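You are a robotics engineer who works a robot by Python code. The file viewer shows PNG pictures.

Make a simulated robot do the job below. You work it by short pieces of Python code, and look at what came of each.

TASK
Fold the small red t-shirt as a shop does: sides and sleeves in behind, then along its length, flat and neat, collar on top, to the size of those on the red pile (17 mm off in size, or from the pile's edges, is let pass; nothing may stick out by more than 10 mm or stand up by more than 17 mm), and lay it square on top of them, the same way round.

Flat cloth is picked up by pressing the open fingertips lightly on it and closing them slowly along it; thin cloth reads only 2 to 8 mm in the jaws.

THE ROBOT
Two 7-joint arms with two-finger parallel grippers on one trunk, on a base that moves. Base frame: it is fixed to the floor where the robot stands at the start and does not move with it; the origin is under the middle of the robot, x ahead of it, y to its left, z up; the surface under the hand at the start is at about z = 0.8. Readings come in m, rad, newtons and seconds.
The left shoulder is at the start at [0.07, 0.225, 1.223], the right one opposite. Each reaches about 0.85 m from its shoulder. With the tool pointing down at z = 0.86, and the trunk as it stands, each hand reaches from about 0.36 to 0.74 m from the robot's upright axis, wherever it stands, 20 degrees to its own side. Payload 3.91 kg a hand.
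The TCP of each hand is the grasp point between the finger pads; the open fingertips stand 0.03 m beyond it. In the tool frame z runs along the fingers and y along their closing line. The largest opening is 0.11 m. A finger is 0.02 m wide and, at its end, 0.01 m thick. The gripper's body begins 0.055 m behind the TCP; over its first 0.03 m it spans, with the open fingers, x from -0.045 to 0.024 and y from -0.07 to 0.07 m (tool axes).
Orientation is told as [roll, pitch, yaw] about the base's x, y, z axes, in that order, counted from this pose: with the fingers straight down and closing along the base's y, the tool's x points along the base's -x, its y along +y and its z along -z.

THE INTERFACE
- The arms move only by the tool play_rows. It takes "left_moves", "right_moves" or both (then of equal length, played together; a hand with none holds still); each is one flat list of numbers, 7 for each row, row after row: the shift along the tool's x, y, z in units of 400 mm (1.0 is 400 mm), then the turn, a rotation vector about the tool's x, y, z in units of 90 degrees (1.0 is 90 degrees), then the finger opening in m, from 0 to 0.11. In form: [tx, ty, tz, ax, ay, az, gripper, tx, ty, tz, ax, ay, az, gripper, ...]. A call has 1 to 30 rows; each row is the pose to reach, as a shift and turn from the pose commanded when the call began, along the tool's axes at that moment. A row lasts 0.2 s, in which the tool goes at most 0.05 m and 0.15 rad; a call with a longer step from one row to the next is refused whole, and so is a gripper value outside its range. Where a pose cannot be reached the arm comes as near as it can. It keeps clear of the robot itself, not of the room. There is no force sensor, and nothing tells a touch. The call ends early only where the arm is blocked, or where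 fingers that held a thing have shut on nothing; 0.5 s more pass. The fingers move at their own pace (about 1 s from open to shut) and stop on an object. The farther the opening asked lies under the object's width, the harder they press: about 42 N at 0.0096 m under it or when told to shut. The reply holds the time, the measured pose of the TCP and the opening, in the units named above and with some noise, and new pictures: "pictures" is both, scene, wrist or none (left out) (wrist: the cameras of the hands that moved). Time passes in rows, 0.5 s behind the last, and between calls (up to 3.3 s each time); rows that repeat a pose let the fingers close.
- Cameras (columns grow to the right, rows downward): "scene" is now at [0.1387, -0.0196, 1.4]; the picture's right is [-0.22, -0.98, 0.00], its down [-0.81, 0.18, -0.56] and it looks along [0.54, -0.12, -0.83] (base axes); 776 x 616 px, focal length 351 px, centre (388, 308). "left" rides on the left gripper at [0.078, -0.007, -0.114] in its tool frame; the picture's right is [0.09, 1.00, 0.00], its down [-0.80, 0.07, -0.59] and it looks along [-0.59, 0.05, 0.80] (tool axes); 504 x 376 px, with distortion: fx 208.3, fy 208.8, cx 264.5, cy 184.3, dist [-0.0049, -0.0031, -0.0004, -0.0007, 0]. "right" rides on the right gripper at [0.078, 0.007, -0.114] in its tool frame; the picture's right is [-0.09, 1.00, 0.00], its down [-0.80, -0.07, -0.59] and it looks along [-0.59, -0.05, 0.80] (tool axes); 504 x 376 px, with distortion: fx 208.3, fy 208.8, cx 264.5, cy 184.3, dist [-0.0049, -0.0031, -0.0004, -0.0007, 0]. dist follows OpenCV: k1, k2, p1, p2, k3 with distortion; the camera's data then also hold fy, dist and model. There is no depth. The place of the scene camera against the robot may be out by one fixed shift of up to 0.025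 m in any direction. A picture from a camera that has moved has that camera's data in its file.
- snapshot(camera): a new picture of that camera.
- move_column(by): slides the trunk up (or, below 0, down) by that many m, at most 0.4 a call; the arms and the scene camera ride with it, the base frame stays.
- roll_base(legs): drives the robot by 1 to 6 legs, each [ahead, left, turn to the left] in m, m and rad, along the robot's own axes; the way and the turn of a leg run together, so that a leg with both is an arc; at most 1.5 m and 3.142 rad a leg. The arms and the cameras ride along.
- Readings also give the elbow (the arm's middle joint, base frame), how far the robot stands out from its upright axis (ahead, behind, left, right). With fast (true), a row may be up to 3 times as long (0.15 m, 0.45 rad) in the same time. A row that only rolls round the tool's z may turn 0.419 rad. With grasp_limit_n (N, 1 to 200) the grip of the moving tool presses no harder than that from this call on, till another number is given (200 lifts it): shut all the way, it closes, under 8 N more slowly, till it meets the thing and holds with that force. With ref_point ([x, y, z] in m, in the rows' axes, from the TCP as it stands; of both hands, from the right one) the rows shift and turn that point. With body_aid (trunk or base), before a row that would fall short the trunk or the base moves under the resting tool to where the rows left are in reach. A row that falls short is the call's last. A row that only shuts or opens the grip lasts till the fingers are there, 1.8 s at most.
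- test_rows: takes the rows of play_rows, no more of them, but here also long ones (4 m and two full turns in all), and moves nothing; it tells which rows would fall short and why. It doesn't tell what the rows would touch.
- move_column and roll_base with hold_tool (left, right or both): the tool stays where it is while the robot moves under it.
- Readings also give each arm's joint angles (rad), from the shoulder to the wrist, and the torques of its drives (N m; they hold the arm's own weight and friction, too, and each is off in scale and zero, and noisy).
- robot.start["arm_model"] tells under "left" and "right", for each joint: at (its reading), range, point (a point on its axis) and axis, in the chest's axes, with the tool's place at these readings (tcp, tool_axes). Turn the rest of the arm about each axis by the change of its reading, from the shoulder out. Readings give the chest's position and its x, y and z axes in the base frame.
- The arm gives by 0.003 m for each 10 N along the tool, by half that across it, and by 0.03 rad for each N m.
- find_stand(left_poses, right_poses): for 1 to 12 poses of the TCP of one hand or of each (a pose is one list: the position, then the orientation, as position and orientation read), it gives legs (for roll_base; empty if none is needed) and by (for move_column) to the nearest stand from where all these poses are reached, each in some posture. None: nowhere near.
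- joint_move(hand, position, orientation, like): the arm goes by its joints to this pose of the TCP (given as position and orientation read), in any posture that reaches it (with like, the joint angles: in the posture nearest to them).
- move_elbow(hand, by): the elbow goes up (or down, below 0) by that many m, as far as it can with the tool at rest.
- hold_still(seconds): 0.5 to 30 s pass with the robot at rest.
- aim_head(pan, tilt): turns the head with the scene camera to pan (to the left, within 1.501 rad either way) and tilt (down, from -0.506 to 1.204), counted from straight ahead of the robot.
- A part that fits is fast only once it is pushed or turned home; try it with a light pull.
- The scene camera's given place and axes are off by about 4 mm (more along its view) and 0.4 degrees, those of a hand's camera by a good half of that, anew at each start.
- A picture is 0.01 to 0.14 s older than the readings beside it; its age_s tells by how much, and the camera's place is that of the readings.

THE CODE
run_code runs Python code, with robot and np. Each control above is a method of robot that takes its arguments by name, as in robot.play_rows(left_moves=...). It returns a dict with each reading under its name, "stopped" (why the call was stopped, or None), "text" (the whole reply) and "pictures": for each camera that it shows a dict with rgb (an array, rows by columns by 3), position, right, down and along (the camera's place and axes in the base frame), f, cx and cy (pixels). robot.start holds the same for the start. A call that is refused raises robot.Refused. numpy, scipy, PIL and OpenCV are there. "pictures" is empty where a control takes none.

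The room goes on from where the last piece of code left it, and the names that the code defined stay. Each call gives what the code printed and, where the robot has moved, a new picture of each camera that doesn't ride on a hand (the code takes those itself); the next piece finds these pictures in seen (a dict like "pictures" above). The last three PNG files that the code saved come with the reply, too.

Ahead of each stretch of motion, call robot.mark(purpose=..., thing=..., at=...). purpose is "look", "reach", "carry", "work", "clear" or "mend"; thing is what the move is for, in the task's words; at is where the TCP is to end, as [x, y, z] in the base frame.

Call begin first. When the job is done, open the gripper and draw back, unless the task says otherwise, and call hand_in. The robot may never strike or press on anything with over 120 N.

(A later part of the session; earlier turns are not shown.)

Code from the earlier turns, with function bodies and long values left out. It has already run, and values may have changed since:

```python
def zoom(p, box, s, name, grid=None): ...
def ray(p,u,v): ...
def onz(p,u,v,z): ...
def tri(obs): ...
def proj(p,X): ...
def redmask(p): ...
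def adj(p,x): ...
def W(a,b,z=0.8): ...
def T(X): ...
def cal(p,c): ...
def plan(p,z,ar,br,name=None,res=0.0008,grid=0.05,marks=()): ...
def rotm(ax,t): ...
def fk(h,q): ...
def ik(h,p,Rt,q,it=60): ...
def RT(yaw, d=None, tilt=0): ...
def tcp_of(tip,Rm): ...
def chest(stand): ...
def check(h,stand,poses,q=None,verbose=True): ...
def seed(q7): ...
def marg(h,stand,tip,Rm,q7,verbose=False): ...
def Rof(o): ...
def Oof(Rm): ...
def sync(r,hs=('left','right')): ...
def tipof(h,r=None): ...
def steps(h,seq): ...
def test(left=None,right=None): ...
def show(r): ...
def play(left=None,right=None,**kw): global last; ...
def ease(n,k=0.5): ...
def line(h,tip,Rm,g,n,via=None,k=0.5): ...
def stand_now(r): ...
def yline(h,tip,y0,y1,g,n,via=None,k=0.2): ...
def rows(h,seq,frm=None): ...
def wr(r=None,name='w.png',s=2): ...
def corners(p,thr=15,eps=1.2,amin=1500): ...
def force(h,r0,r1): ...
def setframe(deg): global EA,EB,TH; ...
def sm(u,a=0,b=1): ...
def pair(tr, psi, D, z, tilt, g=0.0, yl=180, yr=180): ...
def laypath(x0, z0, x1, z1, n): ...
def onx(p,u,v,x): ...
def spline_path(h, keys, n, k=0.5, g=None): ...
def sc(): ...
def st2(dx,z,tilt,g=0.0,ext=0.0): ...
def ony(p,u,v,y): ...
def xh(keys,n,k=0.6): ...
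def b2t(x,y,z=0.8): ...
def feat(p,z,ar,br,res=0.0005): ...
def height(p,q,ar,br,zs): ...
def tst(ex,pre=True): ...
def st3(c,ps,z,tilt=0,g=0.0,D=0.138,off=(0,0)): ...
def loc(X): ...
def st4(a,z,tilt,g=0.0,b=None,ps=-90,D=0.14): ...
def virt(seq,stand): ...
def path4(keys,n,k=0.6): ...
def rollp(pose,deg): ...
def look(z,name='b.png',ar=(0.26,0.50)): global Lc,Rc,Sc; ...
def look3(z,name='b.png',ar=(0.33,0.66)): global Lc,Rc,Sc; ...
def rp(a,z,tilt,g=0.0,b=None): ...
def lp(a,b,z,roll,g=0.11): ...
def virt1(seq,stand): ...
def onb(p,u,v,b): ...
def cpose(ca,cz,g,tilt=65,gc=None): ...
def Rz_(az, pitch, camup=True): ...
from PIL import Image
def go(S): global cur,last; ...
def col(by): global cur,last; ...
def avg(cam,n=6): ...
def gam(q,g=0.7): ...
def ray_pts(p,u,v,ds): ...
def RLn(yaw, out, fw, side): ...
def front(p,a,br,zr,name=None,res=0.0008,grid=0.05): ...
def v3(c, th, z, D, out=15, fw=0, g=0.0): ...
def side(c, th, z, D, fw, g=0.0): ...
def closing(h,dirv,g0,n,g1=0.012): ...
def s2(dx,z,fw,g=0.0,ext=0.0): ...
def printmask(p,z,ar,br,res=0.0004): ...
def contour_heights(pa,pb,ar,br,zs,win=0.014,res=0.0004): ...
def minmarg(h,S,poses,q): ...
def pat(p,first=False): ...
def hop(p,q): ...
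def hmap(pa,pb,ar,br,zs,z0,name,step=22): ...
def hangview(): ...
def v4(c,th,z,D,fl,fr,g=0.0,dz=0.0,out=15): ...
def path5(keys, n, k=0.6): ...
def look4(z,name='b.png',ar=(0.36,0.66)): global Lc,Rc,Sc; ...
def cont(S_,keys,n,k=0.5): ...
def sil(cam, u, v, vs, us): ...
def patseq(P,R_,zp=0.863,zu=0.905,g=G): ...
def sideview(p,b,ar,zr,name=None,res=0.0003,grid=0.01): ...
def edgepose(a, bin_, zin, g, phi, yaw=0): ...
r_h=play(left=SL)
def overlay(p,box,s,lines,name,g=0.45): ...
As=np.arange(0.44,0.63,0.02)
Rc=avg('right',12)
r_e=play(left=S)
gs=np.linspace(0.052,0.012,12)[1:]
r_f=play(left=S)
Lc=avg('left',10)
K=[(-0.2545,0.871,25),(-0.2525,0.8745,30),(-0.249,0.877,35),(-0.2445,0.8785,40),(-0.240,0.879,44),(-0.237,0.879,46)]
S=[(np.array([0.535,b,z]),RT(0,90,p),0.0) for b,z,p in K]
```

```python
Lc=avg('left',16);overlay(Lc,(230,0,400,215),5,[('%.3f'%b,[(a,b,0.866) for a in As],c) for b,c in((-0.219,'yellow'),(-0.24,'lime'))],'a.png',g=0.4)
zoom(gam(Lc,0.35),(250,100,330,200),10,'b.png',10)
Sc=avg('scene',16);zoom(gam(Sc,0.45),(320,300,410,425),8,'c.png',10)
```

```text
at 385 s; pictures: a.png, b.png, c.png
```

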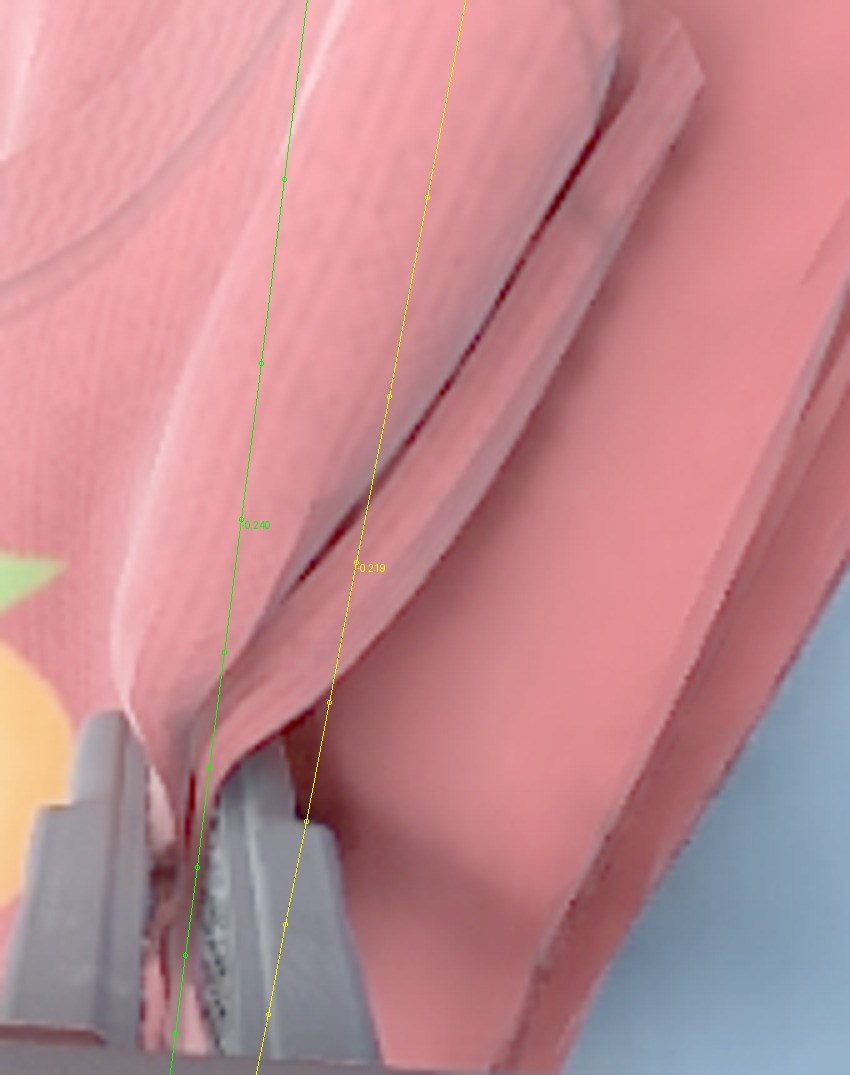

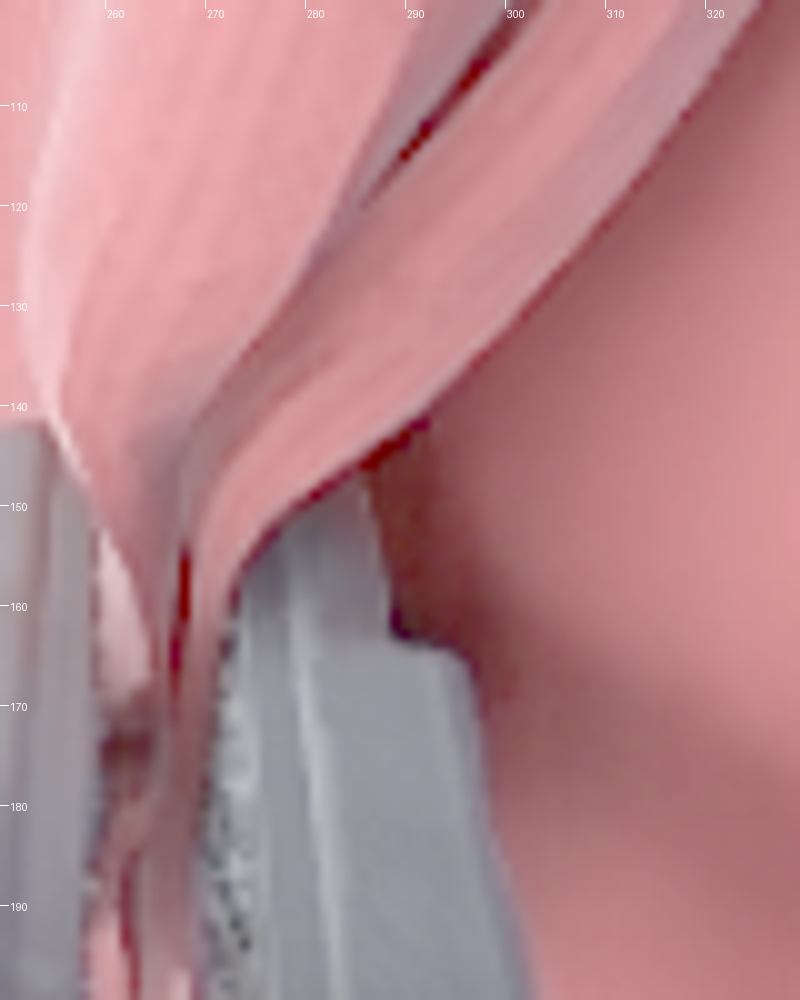

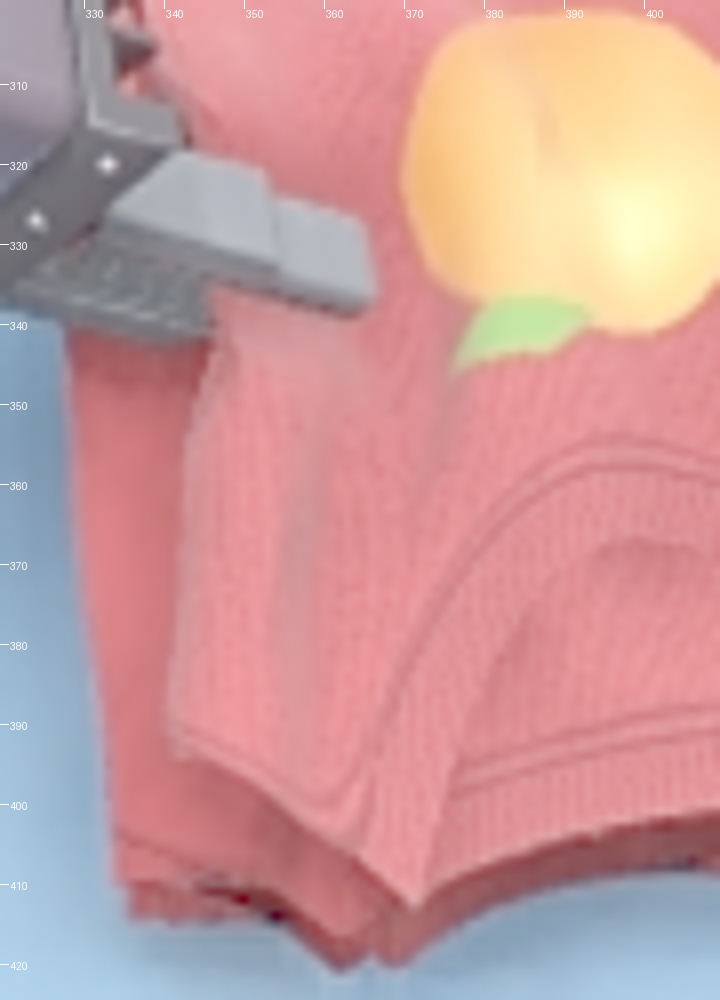

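```python
K=[(-0.235,0.879,47),(-0.231,0.879,48),(-0.226,0.879,49),(-0.221,0.879,50),(-0.217,0.879,50)]
S=[(np.array([0.535,b,z]),RT(0,90,p),0.0) for b,z,p in K]
r_i=play(left=S)
PN=[(0.433,-0.176),(0.405,-0.223),(0.416,-0.268),(0.405,-0.318),(0.433,-0.356),(0.632,-0.356),(0.634,-0.180),(0.433,-0.176)]
def look5(z,name='b.png',ar=(0.37,0.66),br=(-0.41,-0.14),cams='lsr',n=3):
    global Sc,Rc,Lc
    wr();Sc=avg('scene',n);Rc=avg('right',n);Lc=avg('left',n)
    ims=[plan(gam(dict(l=Lc,s=Sc,r=Rc)[c],0.8),z,ar,br,res=0.0005,grid=0.02,marks=[PN]) for c in cams]
    im=Image.new('RGB',(ims[0].width*len(ims),ims[0].height))
    for i,k in enumerate(ims): im.paste(k,(i*k.width,0))
    im.save(name)
look5(0.875)
zoom(gam(Rc,0.7),(160,95,370,225),6,'c.png',20)
```

```text
t 386.4 stopped None chest [0.0283, -0.2355, 1.2082]
left tip [ 0.5354 -0.217   0.8785] cmd [ 0.535 -0.217  0.879] rot err [-0.001  0.     0.002] gap 0.0077 
   q [1.271, 0.876, -1.656, 1.911, -0.607, 0.216, 2.543] tau [11.97, 1.23, 11.76, 4.78, 0.9, 0.5, -0.03]
right tip [ 0.5151 -0.405   0.9649] cmd [ 0.515 -0.405  0.965] rot err [-0.002 -0.001 -0.002] gap 0.0595 
   q [2.199, 0.934, -2.131, 2.143, -1.244, 0.318, 1.18] tau [8.89, -4.5, 5.31, -1.05, 0.16, 0.01, -0.02]
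at 387 s; pictures: scene, w.png, b.png, c.png
```

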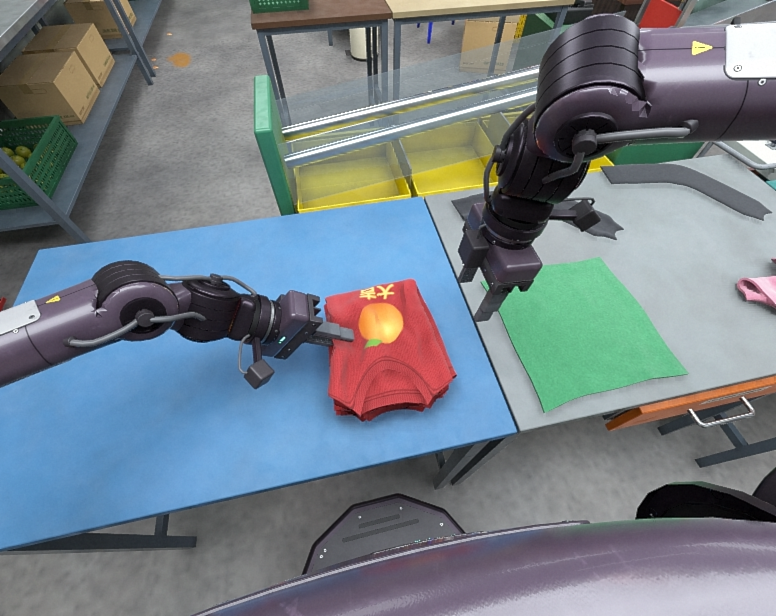

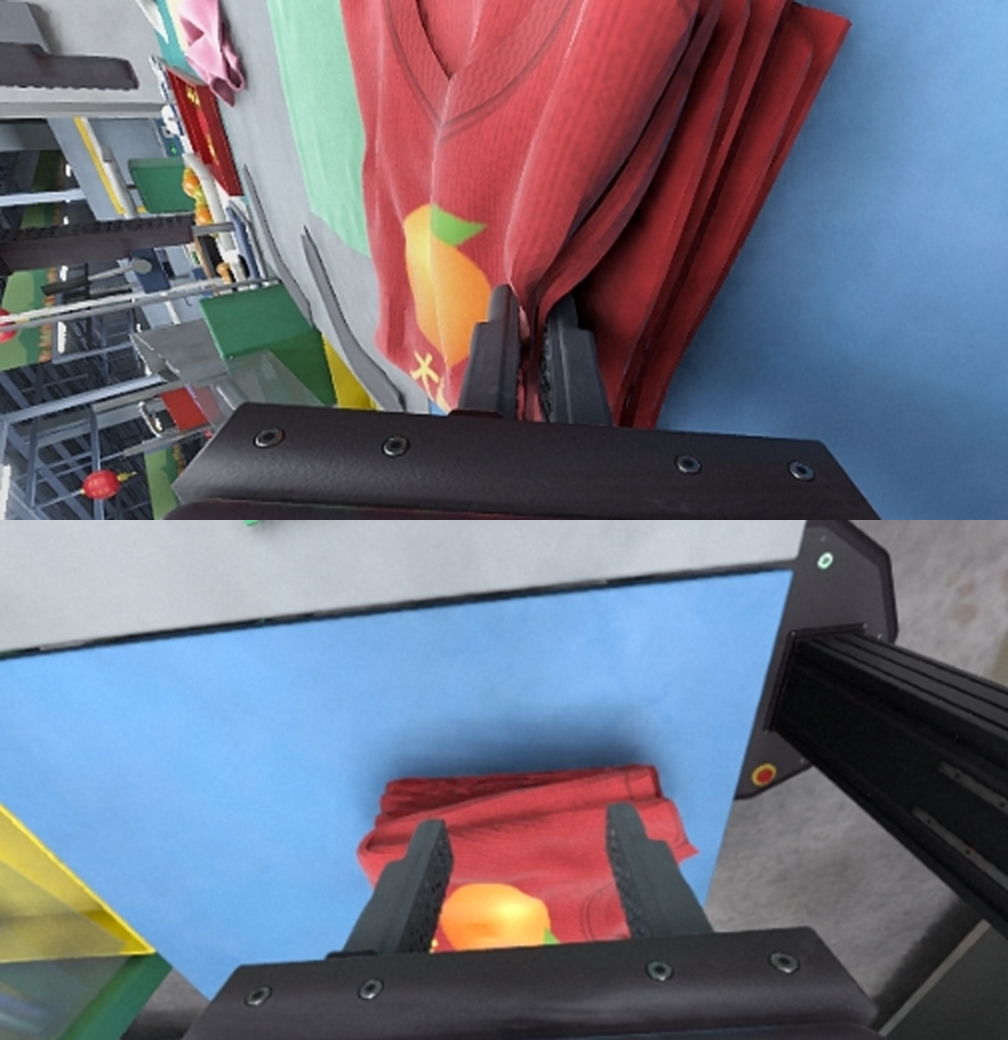

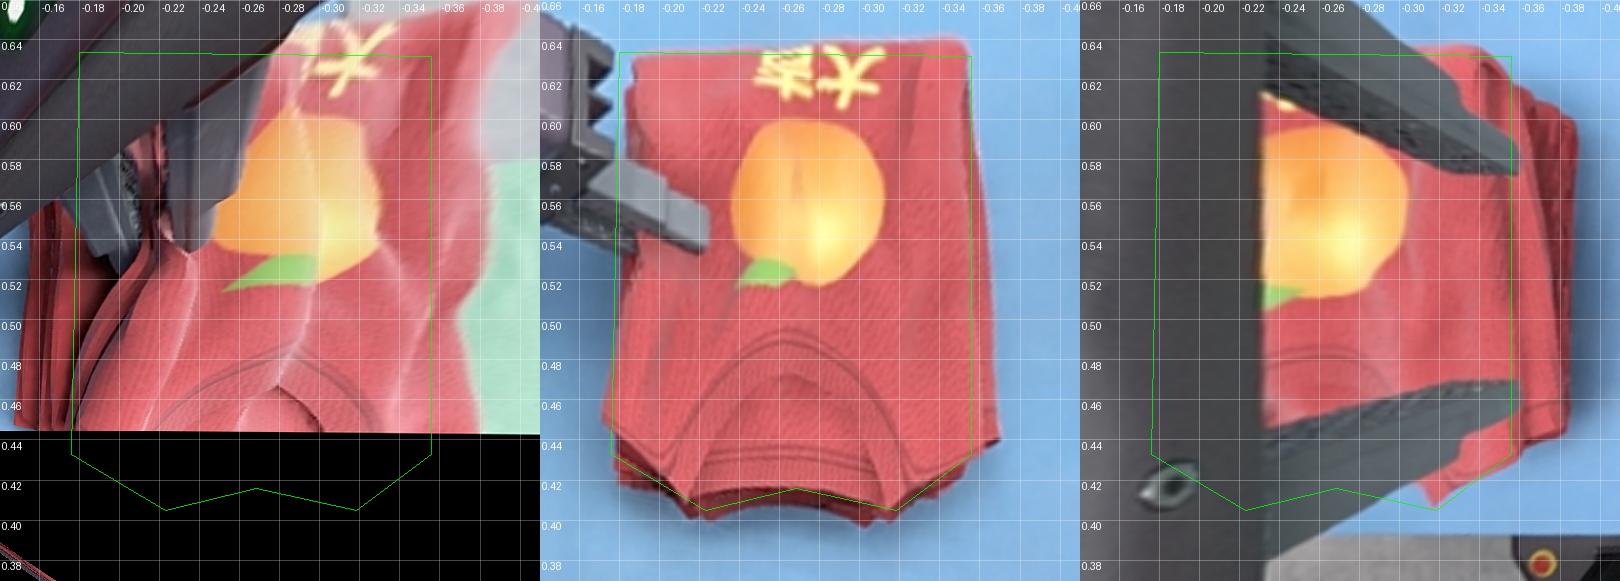

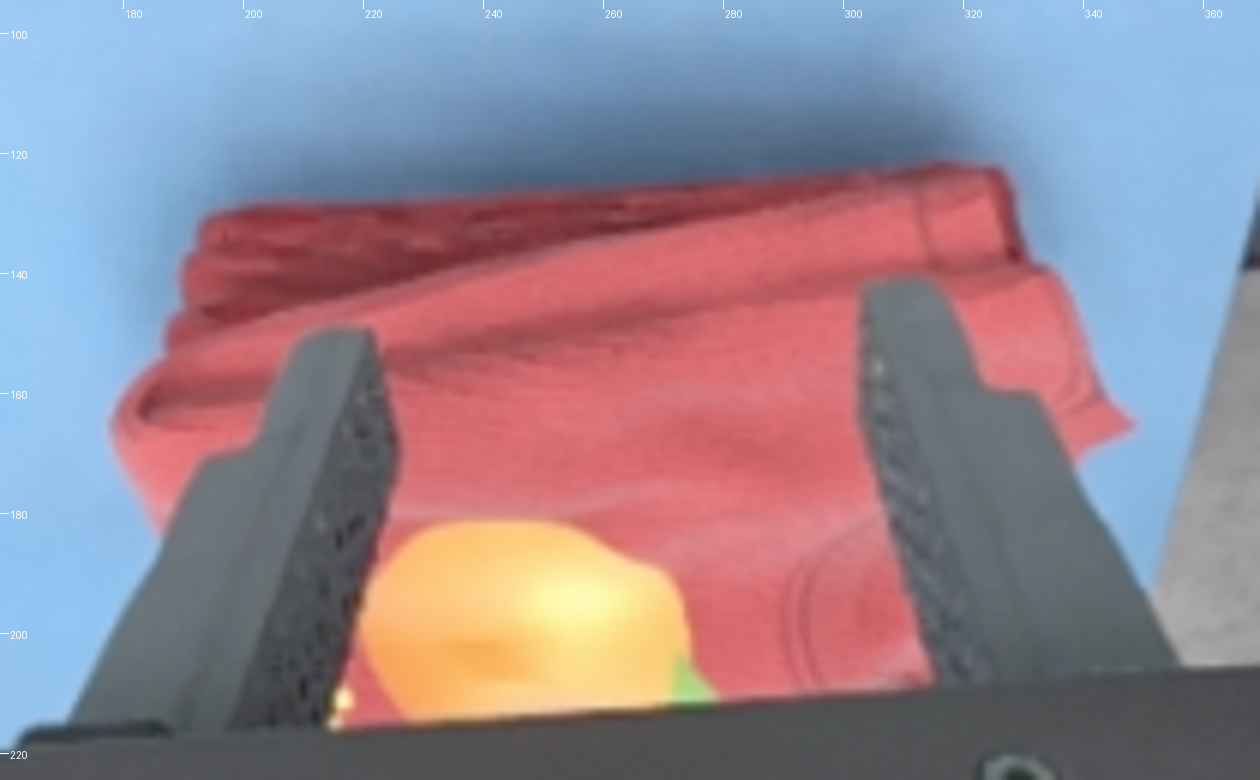

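```python
Rc_i=avg('right',8);Sc_i=avg('scene',8)
robot.mark(purpose='mend',thing="small red t-shirt: let go of its left edge, go to its right hem",at=[float(v) for v in tcp_of(W(0.535,-0.145,0.89),RT(0,90,50))])
R50=RT(0,90,50)
K=[(-0.215,0.878,0.0),(-0.2175,0.8805,0.016),(-0.2195,0.8818,0.022),(-0.2185,0.8818,0.022),(-0.214,0.8818,0.022),(-0.207,0.8818,0.022),(-0.199,0.8815,0.022),(-0.191,0.881,0.022),(-0.183,0.8805,0.022),(-0.174,0.880,0.022),(-0.164,0.881,0.022),(-0.153,0.884,0.022),(-0.145,0.888,0.022)]
SL=[(np.array([0.535,b,z]),R50,g) for b,z,g in K]
SR=line('right',(0.48,-0.412,0.895),RT(90,-90,6),0.05,len(SL))
test(left=SL,right=SR)
r_j=play(left=SL,right=SR)
look5(0.88)
zoom(gam(Sc,0.6),(315,270,475,430),6,'c.png',20)
```

```text
{'left': (13, (np.float64(0.0114), 0.0)), 'right': (13, (np.float64(0.0078), 0.0))}
every row is in reach
t 389.7 stopped None chest [0.0282, -0.2353, 1.2095]
left tip [ 0.5356 -0.1452  0.8873] cmd [ 0.535 -0.145  0.888] rot err [0.    0.002 0.002] gap 0.0218 
   q [1.302, 1.065, -1.662, 1.937, -0.656, 0.354, 2.45] tau [11.38, 1.5, 11.27, 3.51, 0.87, 0.42, 0.06]
right tip [ 0.4801 -0.4118  0.8944] cmd [ 0.48  -0.412  0.895] rot err [-0.002  0.001 -0.002] gap 0.0505 
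   q [2.051, 1.004, -2.208, 2.234, -1.145, 0.099, 1.18] tau [8.59, -3.34, 5.05, 0.1, 0.11, 0.02, -0.02]
at 390 s; pictures: scene, w.png, b.png, c.png
```

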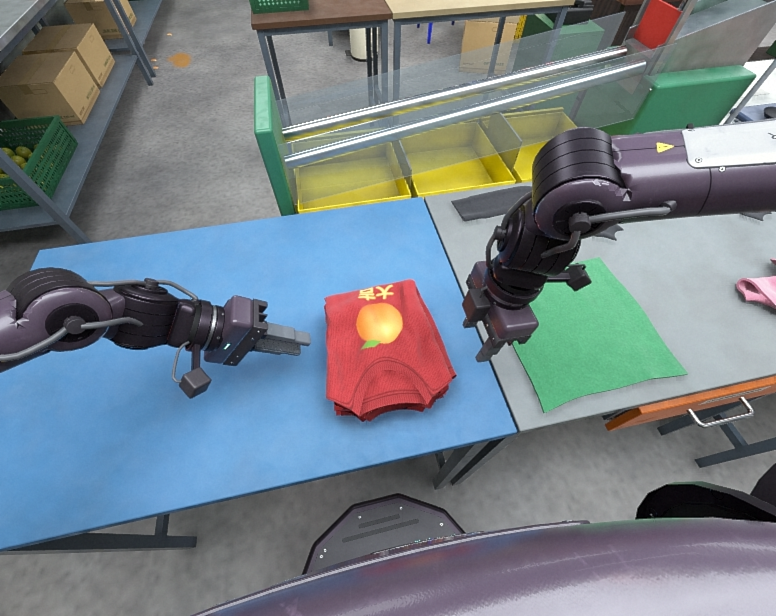

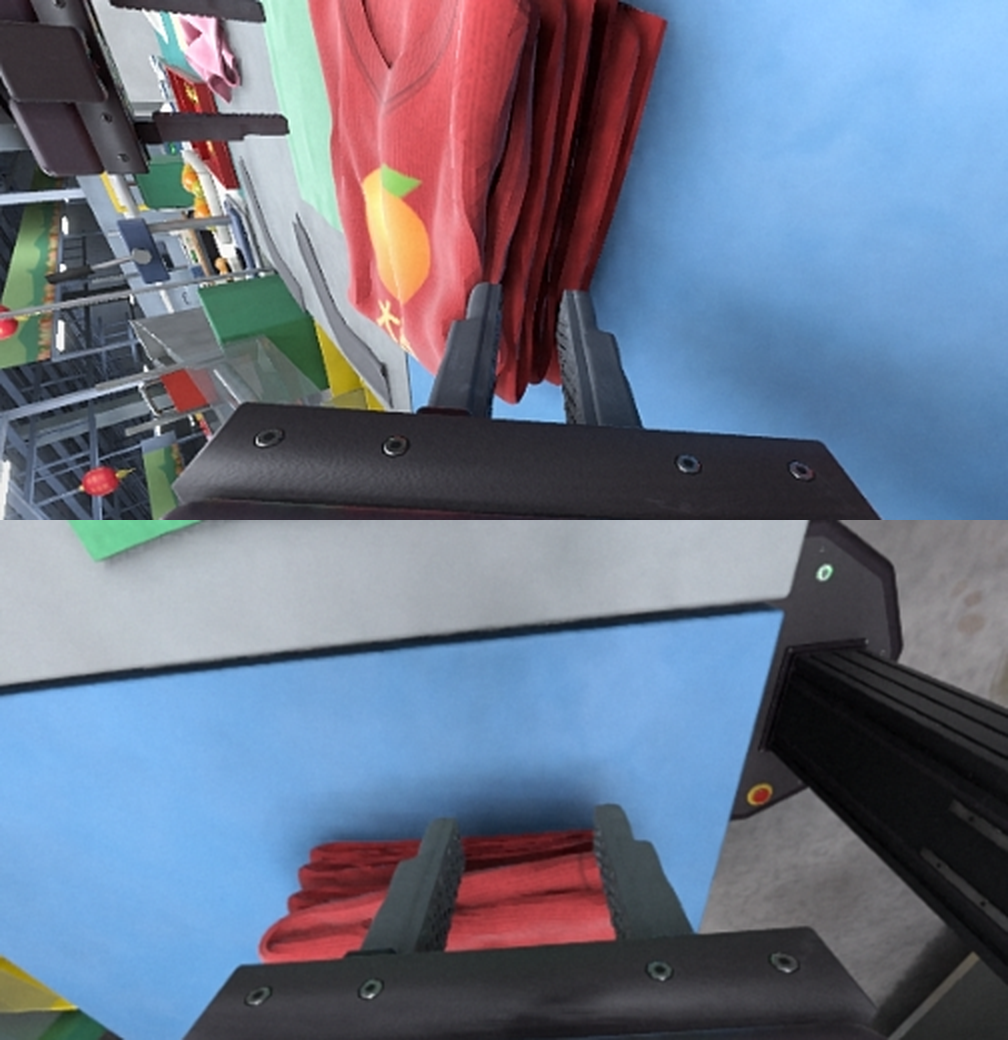

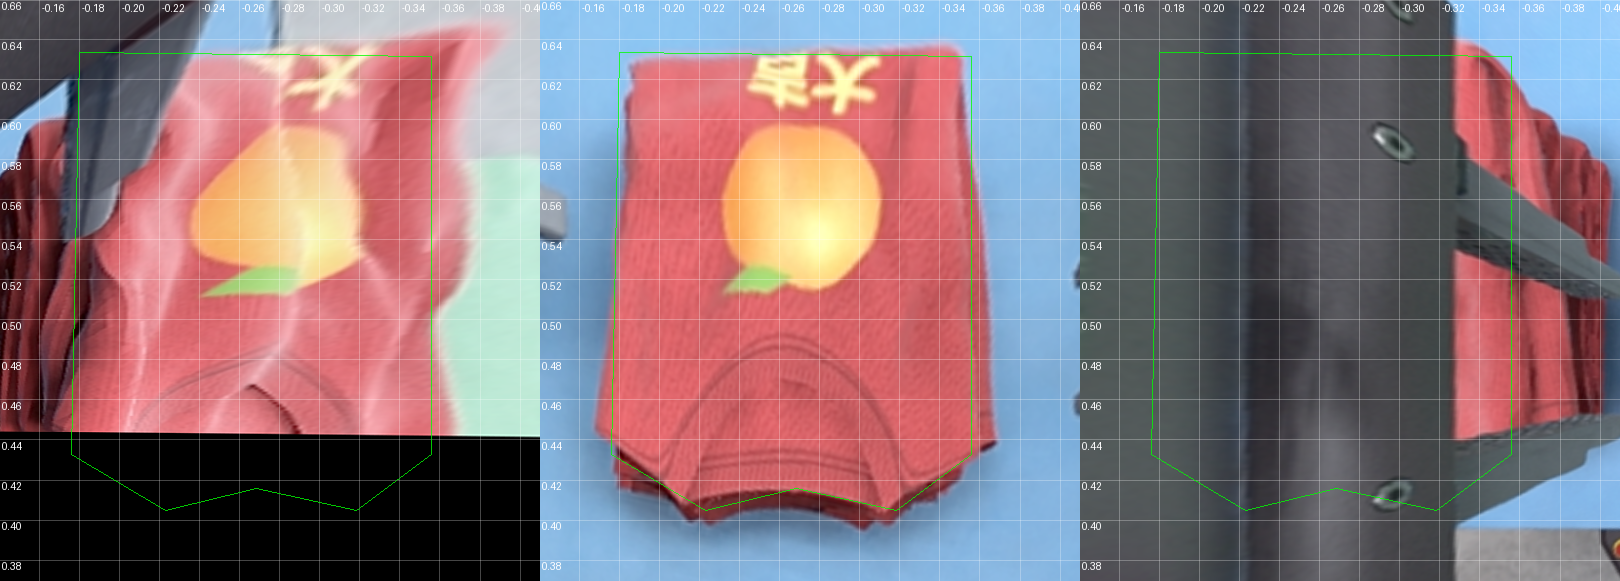

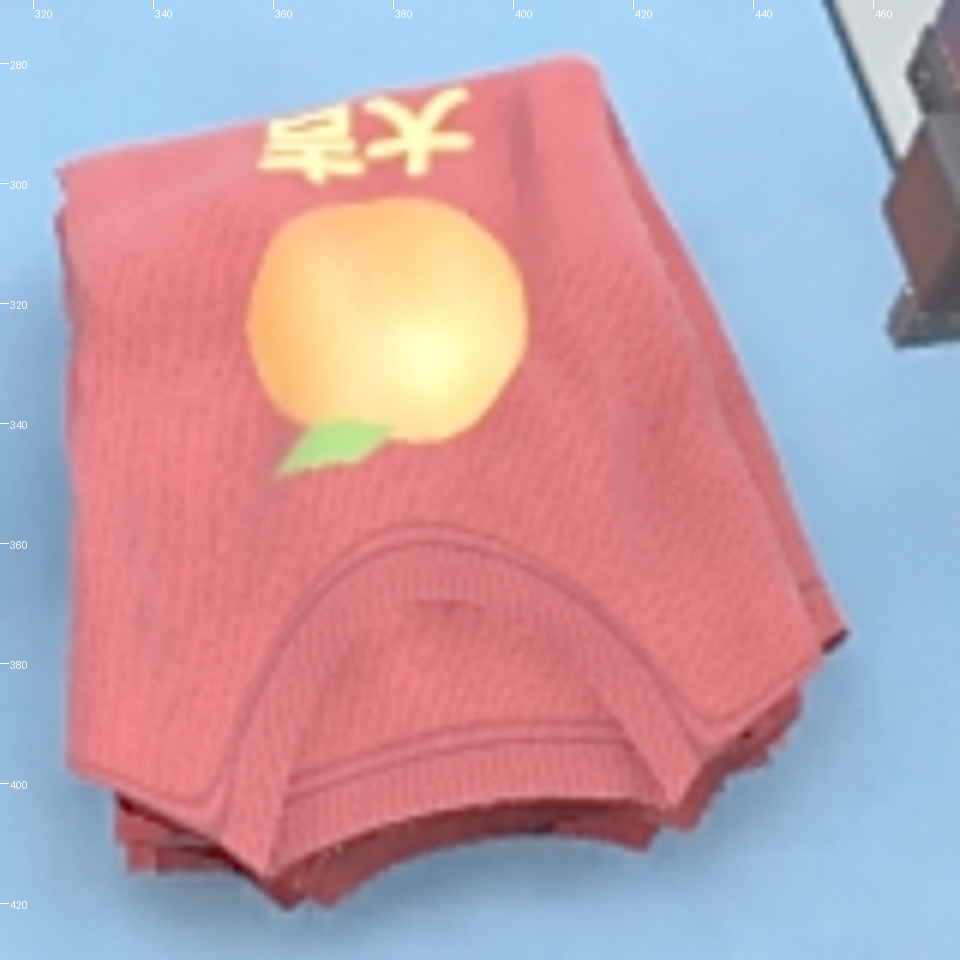

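```python
Lc=avg('left',12);Rc=avg('right',12);Sc=avg('scene',12)
print(T(Lc['position']),T(Rc['position']),T(Sc['position']))
zoom(gam(Lc,0.55),(150,0,340,210),5,'a.png',20)
zoom(gam(Rc,0.55),(120,135,340,225),6,'b.png',20)
plan(gam(Sc,0.6),0.885,(0.38,0.66),(-0.40,-0.14),'c.png',res=0.0003,grid=0.02,marks=[PN])
```

```text
[ 0.4592 -0.0389  0.985 ] [ 0.4731 -0.5046  1.0296] [ 0.2498 -0.2209  1.3882]
at 390 s; pictures: a.png, b.png, c.png
```

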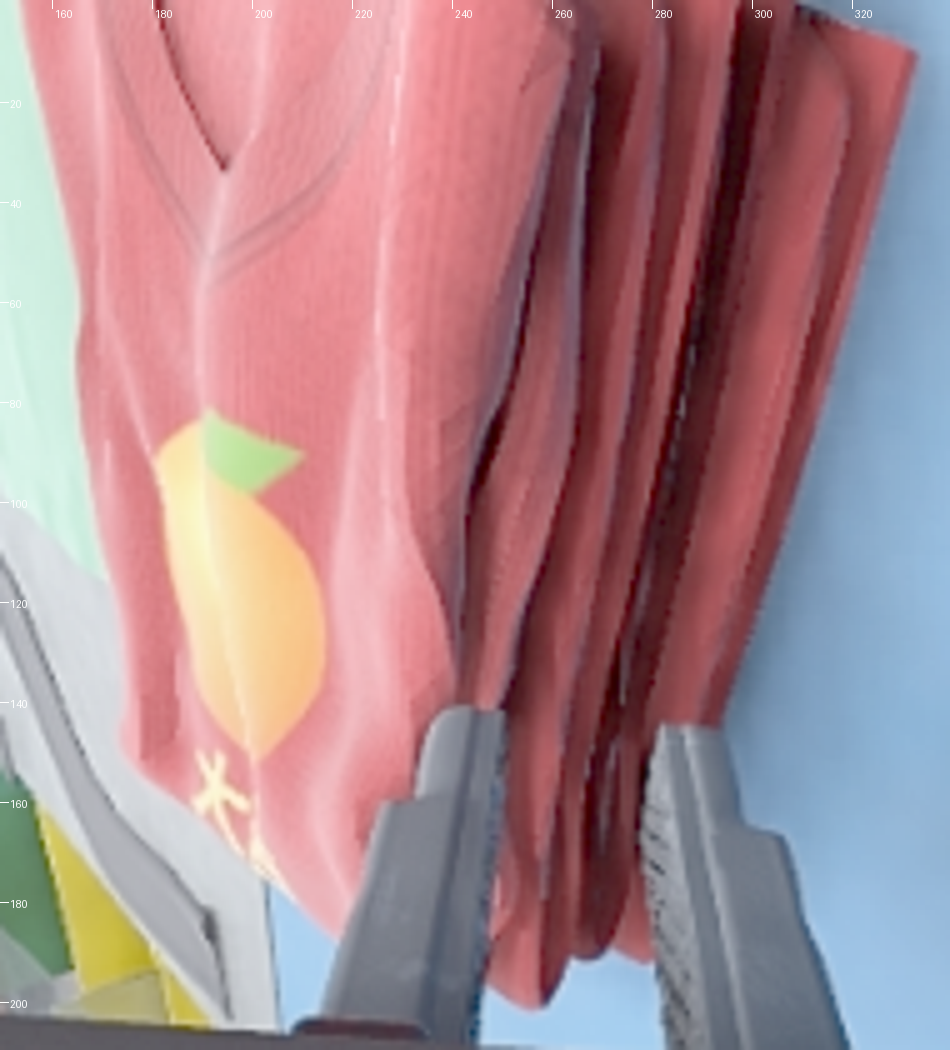

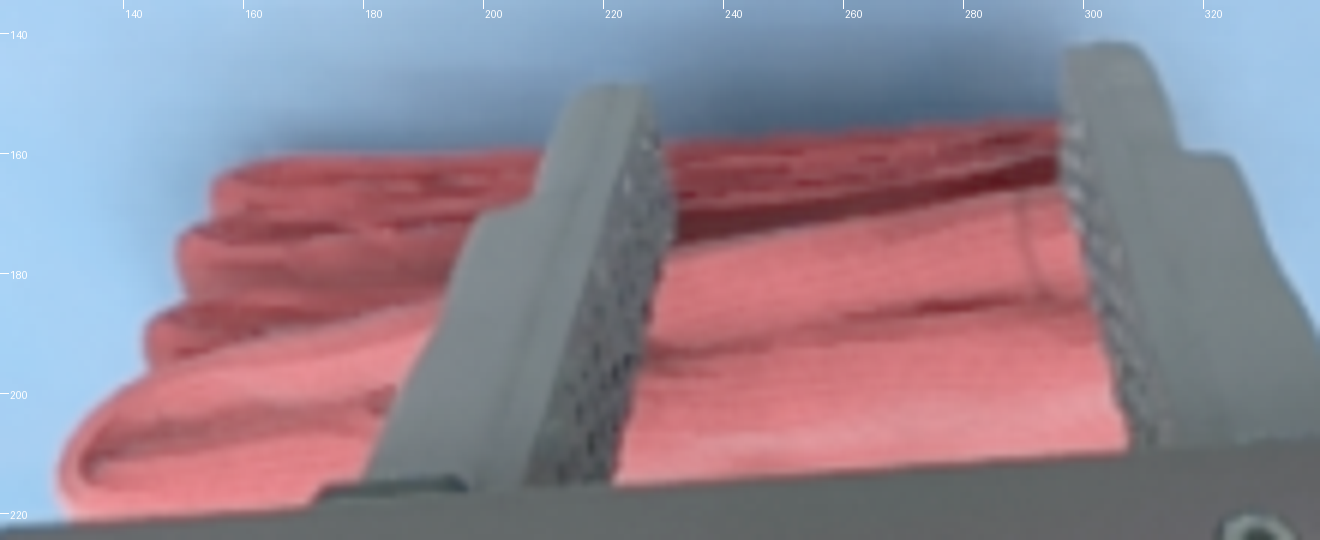

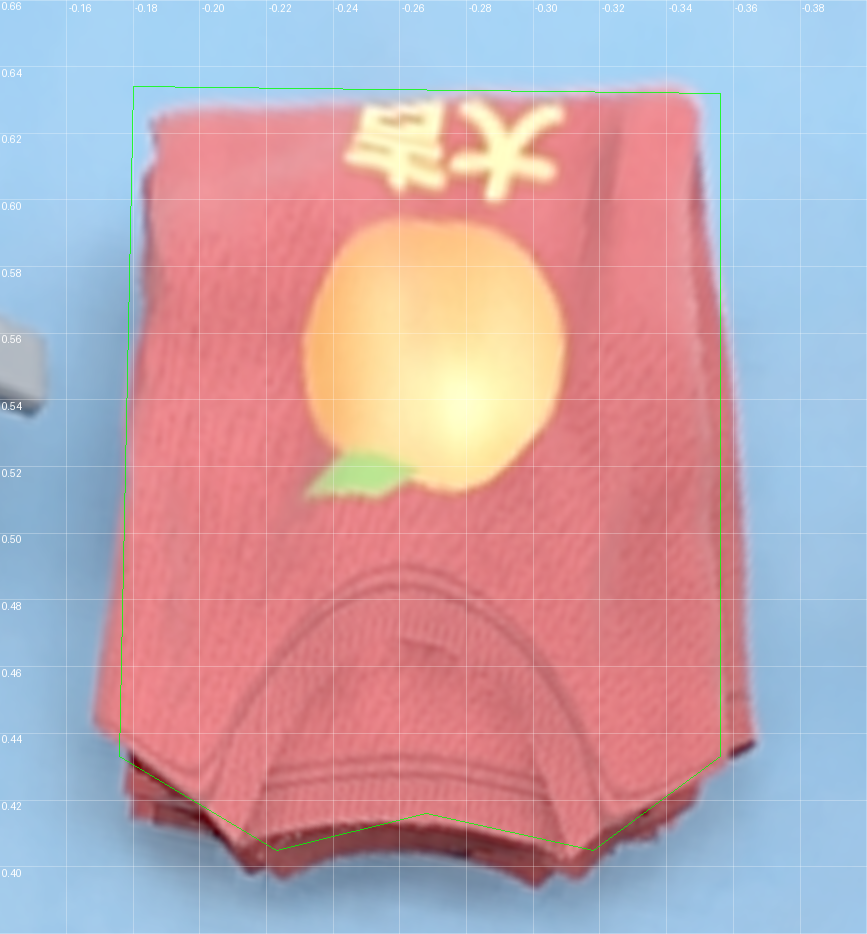

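```python
x,e=tri([(Rc,289.3,166.3),(Sc,451.5,365.8)]);print('hem stitch',T(x),e)
x,e=tri([(Lc,194,33.5),(Sc,*proj(Sc,W(0.468,-0.262,0.885))[0])]);print('neck low',T(x),e)
x,e=tri([(Lc,210,90.5),(Sc,*proj(Sc,W(0.511,-0.232,0.885))[0])]);print('leaf tip L',T(x),e)
x,e=tri([(Lc,191,82),(Sc,*proj(Sc,W(0.519,-0.265,0.885))[0])]);print('leaf tip R',T(x),e)
x,e=tri([(Lc,263,8),(Sc,*proj(Sc,W(0.444,-0.169,0.885))[0])]);print('L shoulder',T(x),e)
# silhouettes / crests from the left camera
for nm,u,v,b in[('right crest a',164.5,68,-0.342),('right crest b',172,118,-0.342),('far right',174,145,-0.34),('right near',156,15,-0.345),('mid crest',189,70,-0.262),('left crest',225,65,-0.195),('left crest2',229,15,-0.195)]:
    print(nm,onb(Lc,u,v,b).round(4))
for u,v in[(288,166.5),(260,171),(232,176),(190,185),(160,192)]:
    print('bottom edge',[T(onz(Rc,u,v,z)).round(3) for z in(0.862,0.868)])
for u,v in[(295,185),(260,187),(232,193),(185,201),(150,206)]:
    print('top edge',[T(onz(Rc,u,v,z)).round(3) for z in(0.875,0.882)])
hmap(Sc,Lc,(0.44,0.64),(-0.37,-0.17),np.arange(0.865,0.915,0.001),0.885,'a.png')
```

```text
hem stitch [ 0.4599 -0.3723  0.8609] [0.0026, 0.0026]
neck low [ 0.4683 -0.2621  0.8824] [0.0007, 0.0007]
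leaf tip L [ 0.5105 -0.232   0.8849] [0.0005, 0.0005]
leaf tip R [ 0.5121 -0.2644  0.8904] [0.0035, 0.0035]
L shoulder [ 0.4474 -0.1686  0.8782] [0.0008, 0.0008]
right crest a [ 0.5086 -0.342   0.888 ]
right crest b [ 0.5715 -0.342   0.889 ]
far right [ 0.6116 -0.34    0.8934]
right near [ 0.4566 -0.345   0.8869]
mid crest [ 0.4976 -0.262   0.8905]
left crest [ 0.4831 -0.195   0.8903]
left crest2 [ 0.453  -0.195   0.8866]
bottom edge [array([ 0.459, -0.375,  0.862]), array([ 0.46 , -0.379,  0.868])]
bottom edge [array([ 0.488, -0.372,  0.862]), array([ 0.487, -0.376,  0.868])]
bottom edge [array([ 0.518, -0.368,  0.862]), array([ 0.516, -0.373,  0.868])]
bottom edge [array([ 0.565, -0.36 ,  0.862]), array([ 0.562, -0.365,  0.868])]
bottom edge [array([ 0.602, -0.353,  0.862]), array([ 0.597, -0.358,  0.868])]
top edge [array([ 0.453, -0.36 ,  0.875]), array([ 0.454, -0.367,  0.882])]
top edge [array([ 0.489, -0.361,  0.875]), array([ 0.488, -0.368,  0.882])]
top edge [array([ 0.519, -0.356,  0.875]), array([ 0.517, -0.363,  0.882])]
top edge [array([ 0.571, -0.349,  0.875]), array([ 0.567, -0.356,  0.882])]
top edge [array([ 0.612, -0.345,  0.875]), array([ 0.606, -0.352,  0.882])]
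at 390 s; pictures: a.png
```

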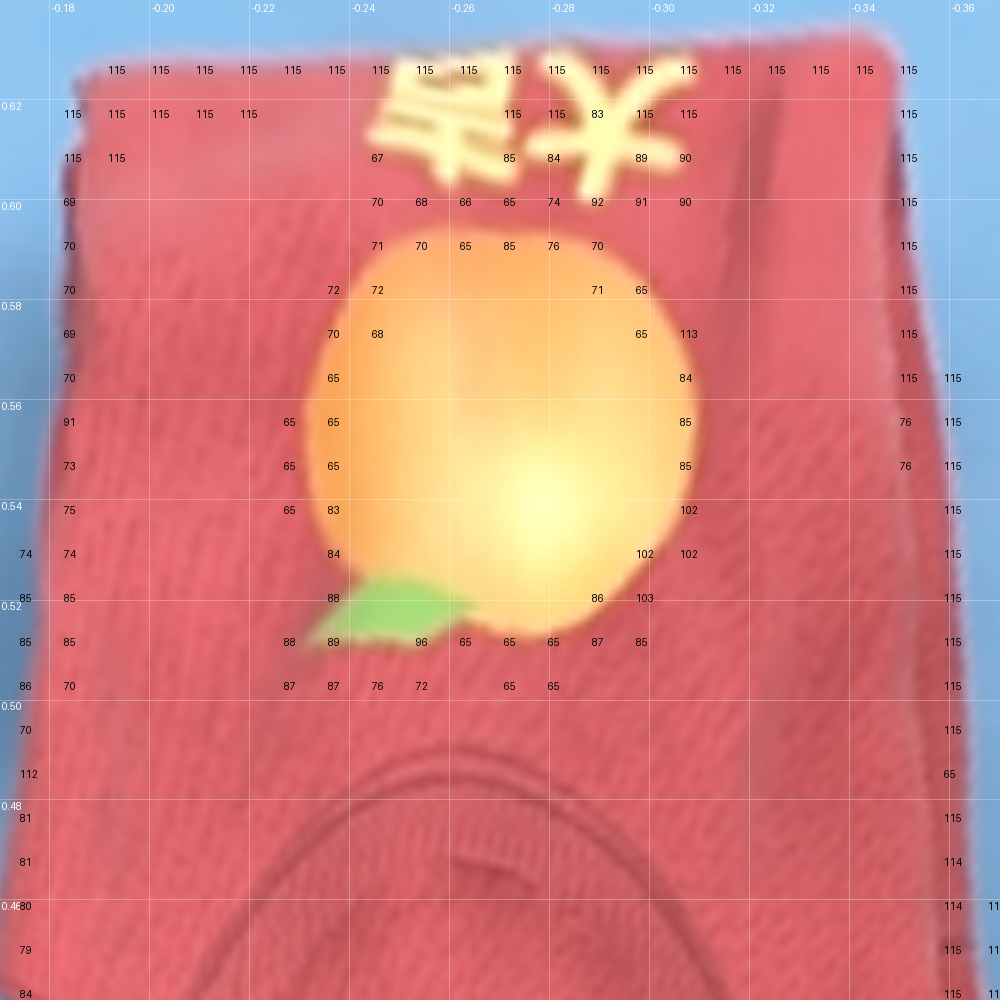

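```python
RLq=RT(-90,90,3);RRq=RT(90,-90,2)
robot.mark(purpose='mend',thing="square the small red t-shirt's sides",at=[float(v) for v in tcp_of(W(0.481,-0.352,0.866),RRq)])
SL=line('left',(0.473,-0.147,0.873),RLq,0.03,15,via=(0.50,-0.125,0.885))
SR=line('right',(0.480,-0.393,0.8575),RRq,0.046,15,via=(0.48,-0.408,0.862))
pl=[(-0.152,0.8725),(-0.157,0.872),(-0.161,0.871),(-0.165,0.870),(-0.169,0.8685),(-0.172,0.8675),(-0.175,0.8665),(-0.177,0.866),(-0.178,0.866)]
pr=[(-0.388,0.858),(-0.383,0.8595),(-0.378,0.8625),(-0.373,0.865),(-0.368,0.8655),(-0.363,0.8657),(-0.358,0.866),(-0.354,0.8665),(-0.352,0.8675)]
SL+=[(np.array([0.473,b,z]),RLq,0.03) for b,z in pl];SR+=[(np.array([0.480,b,z]),RRq,0.046) for b,z in pr]
test(left=SL,right=SR)
r_k=play(left=SL,right=SR)
look5(0.88)
zoom(gam(Sc,0.6),(315,270,475,430),6,'c.png',20)
```

```text
{'left': (24, (np.float64(0.0064), 0.148)), 'right': (24, (np.float64(0.0058), 0.006))}
every row is in reach
t 394.8 stopped None chest [0.0283, -0.2361, 1.2097]
left tip [ 0.4728 -0.1786  0.8655] cmd [ 0.473 -0.178  0.866] rot err [-0.    -0.002 -0.   ] gap 0.0298 
   q [1.735, 0.37, -1.911, 2.011, -1.201, 0.014, 1.609] tau [12.53, 1.2, 10.42, 0.92, 0.19, -0.15, 0.01]
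right tip [ 0.4802 -0.3528  0.8668] cmd [ 0.48   -0.352   0.8675] rot err [ 0.003 -0.001 -0.002] gap 0.0456 
   q [1.902, 0.716, -2.128, 2.169, -1.119, 0.026, 1.403] tau [9.45, -1.42, 5.06, 0.44, 0.31, -0.1, -0.01]
at 395 s; pictures: scene, w.png, b.png, c.png
```

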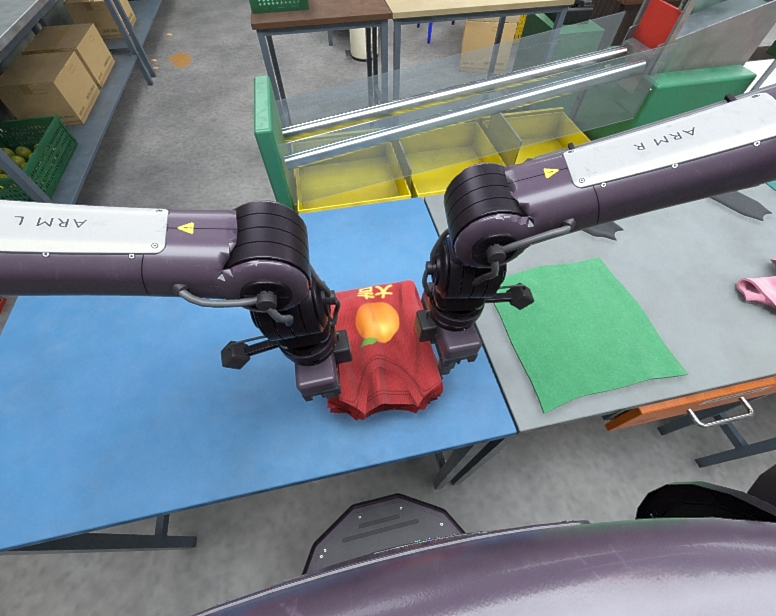

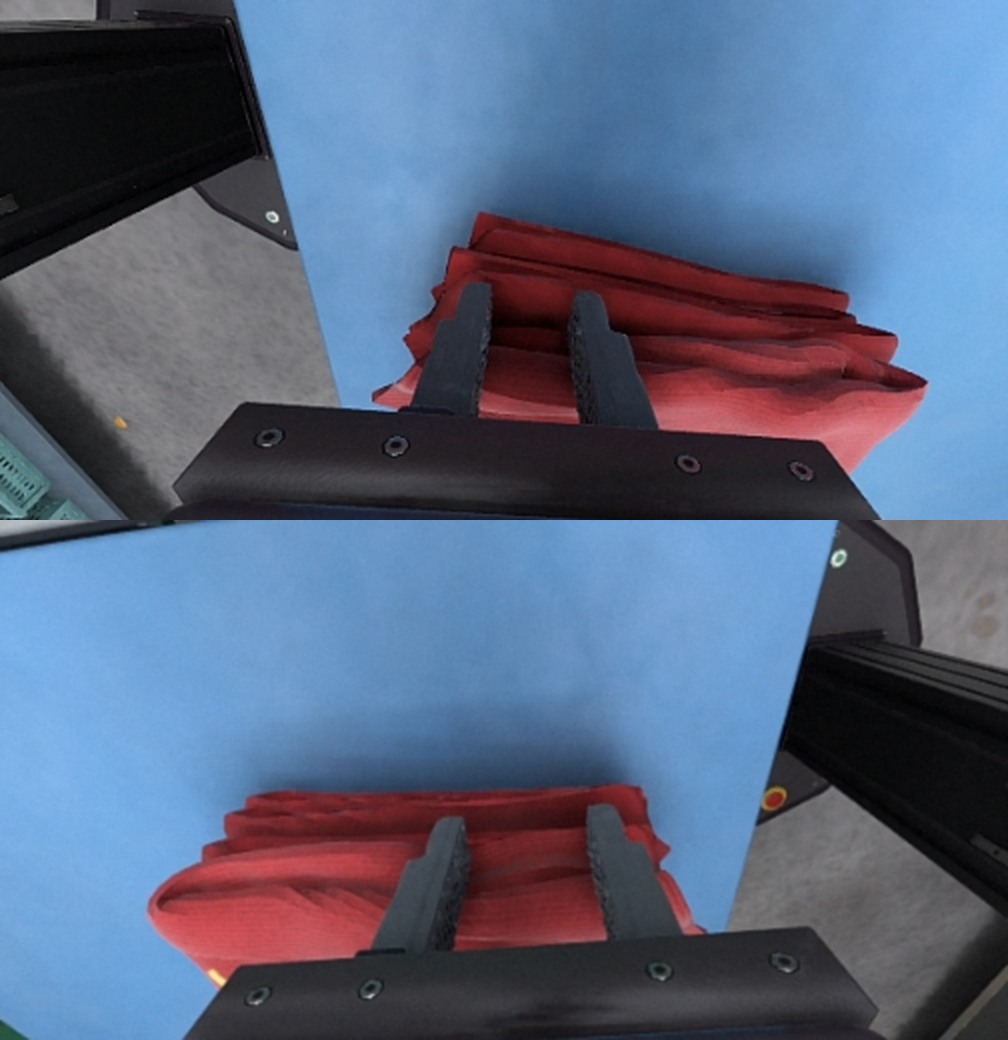

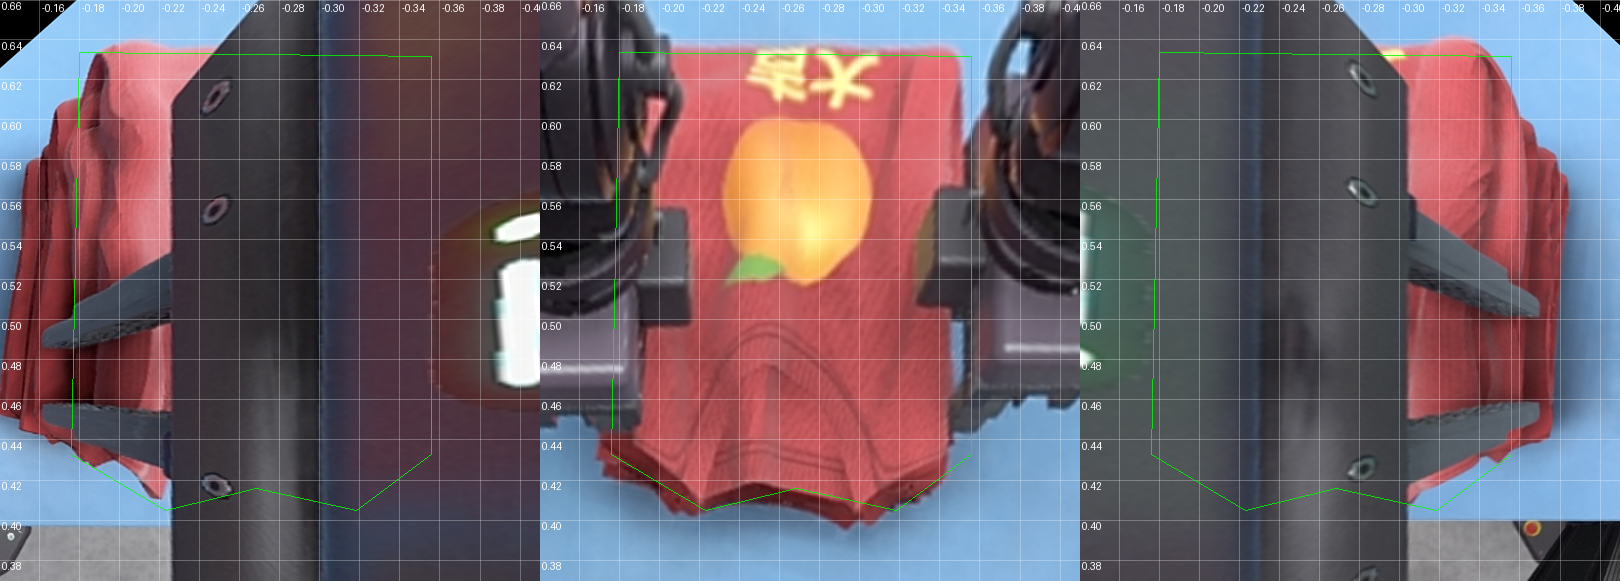

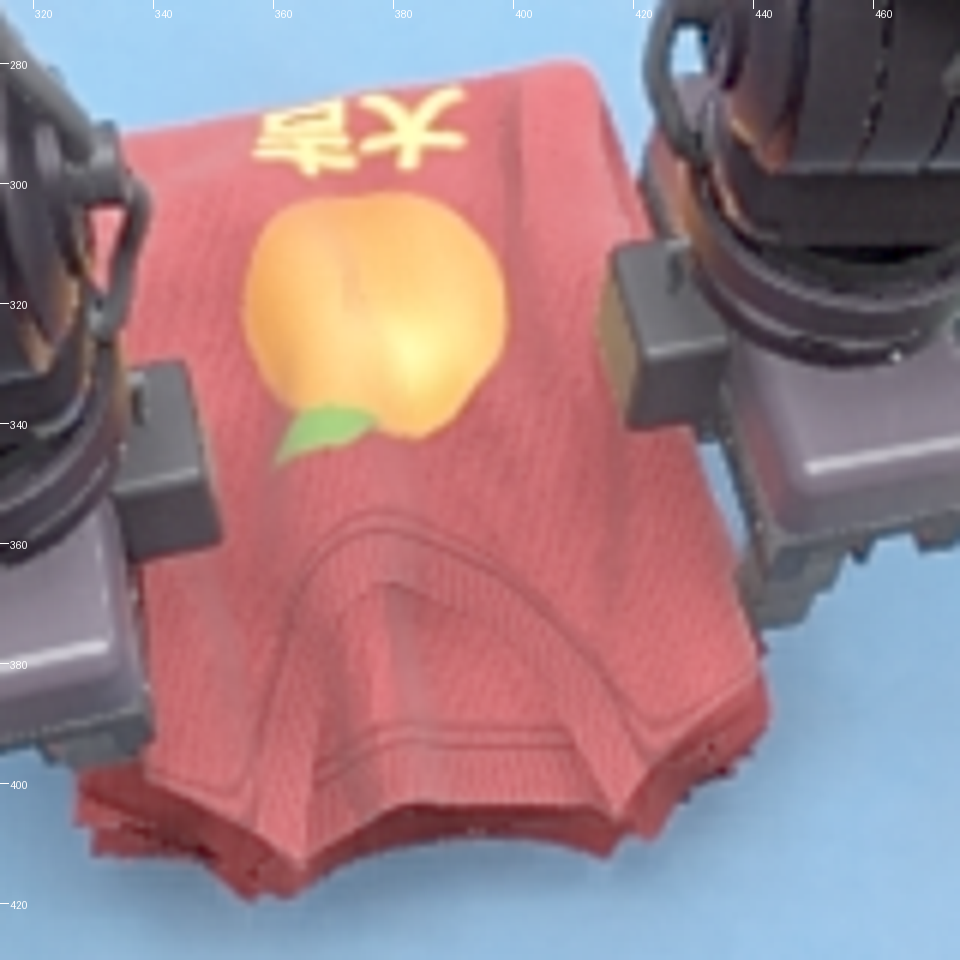

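```python
Lc=avg('left',12);Rc=avg('right',12);Sc=avg('scene',12)
print(T(Lc['position']),T(Rc['position']),force('right',r_j,r_k))
A2=np.arange(0.44,0.64,0.02)
overlay(Rc,(65,120,365,225),5,[('b%.3f z%.3f'%(b,z),[(a,b,z) for a in A2],c) for b,z,c in((-0.356,0.805,'white'),(-0.356,0.852,'yellow'),(-0.342,0.868,'lime'))],'a.png',g=0.55)
overlay(Lc,(175,95,475,215),5,[('b%.3f z%.3f'%(b,z),[(a,b,z) for a in A2],c) for b,z,c in((-0.177,0.805,'white'),(-0.177,0.852,'yellow'),(-0.188,0.868,'lime'))],'b.png',g=0.55)
plan(gam(Sc,0.6),0.855,(0.38,0.68),(-0.40,-0.14),'c.png',res=0.0003,grid=0.02,marks=[PN])
```

```text
[ 0.4653 -0.0939  1.0049] [ 0.4732 -0.4366  1.008 ] [-0.5079 -0.4739 -1.2797]
at 395 s; pictures: a.png, b.png, c.png
```

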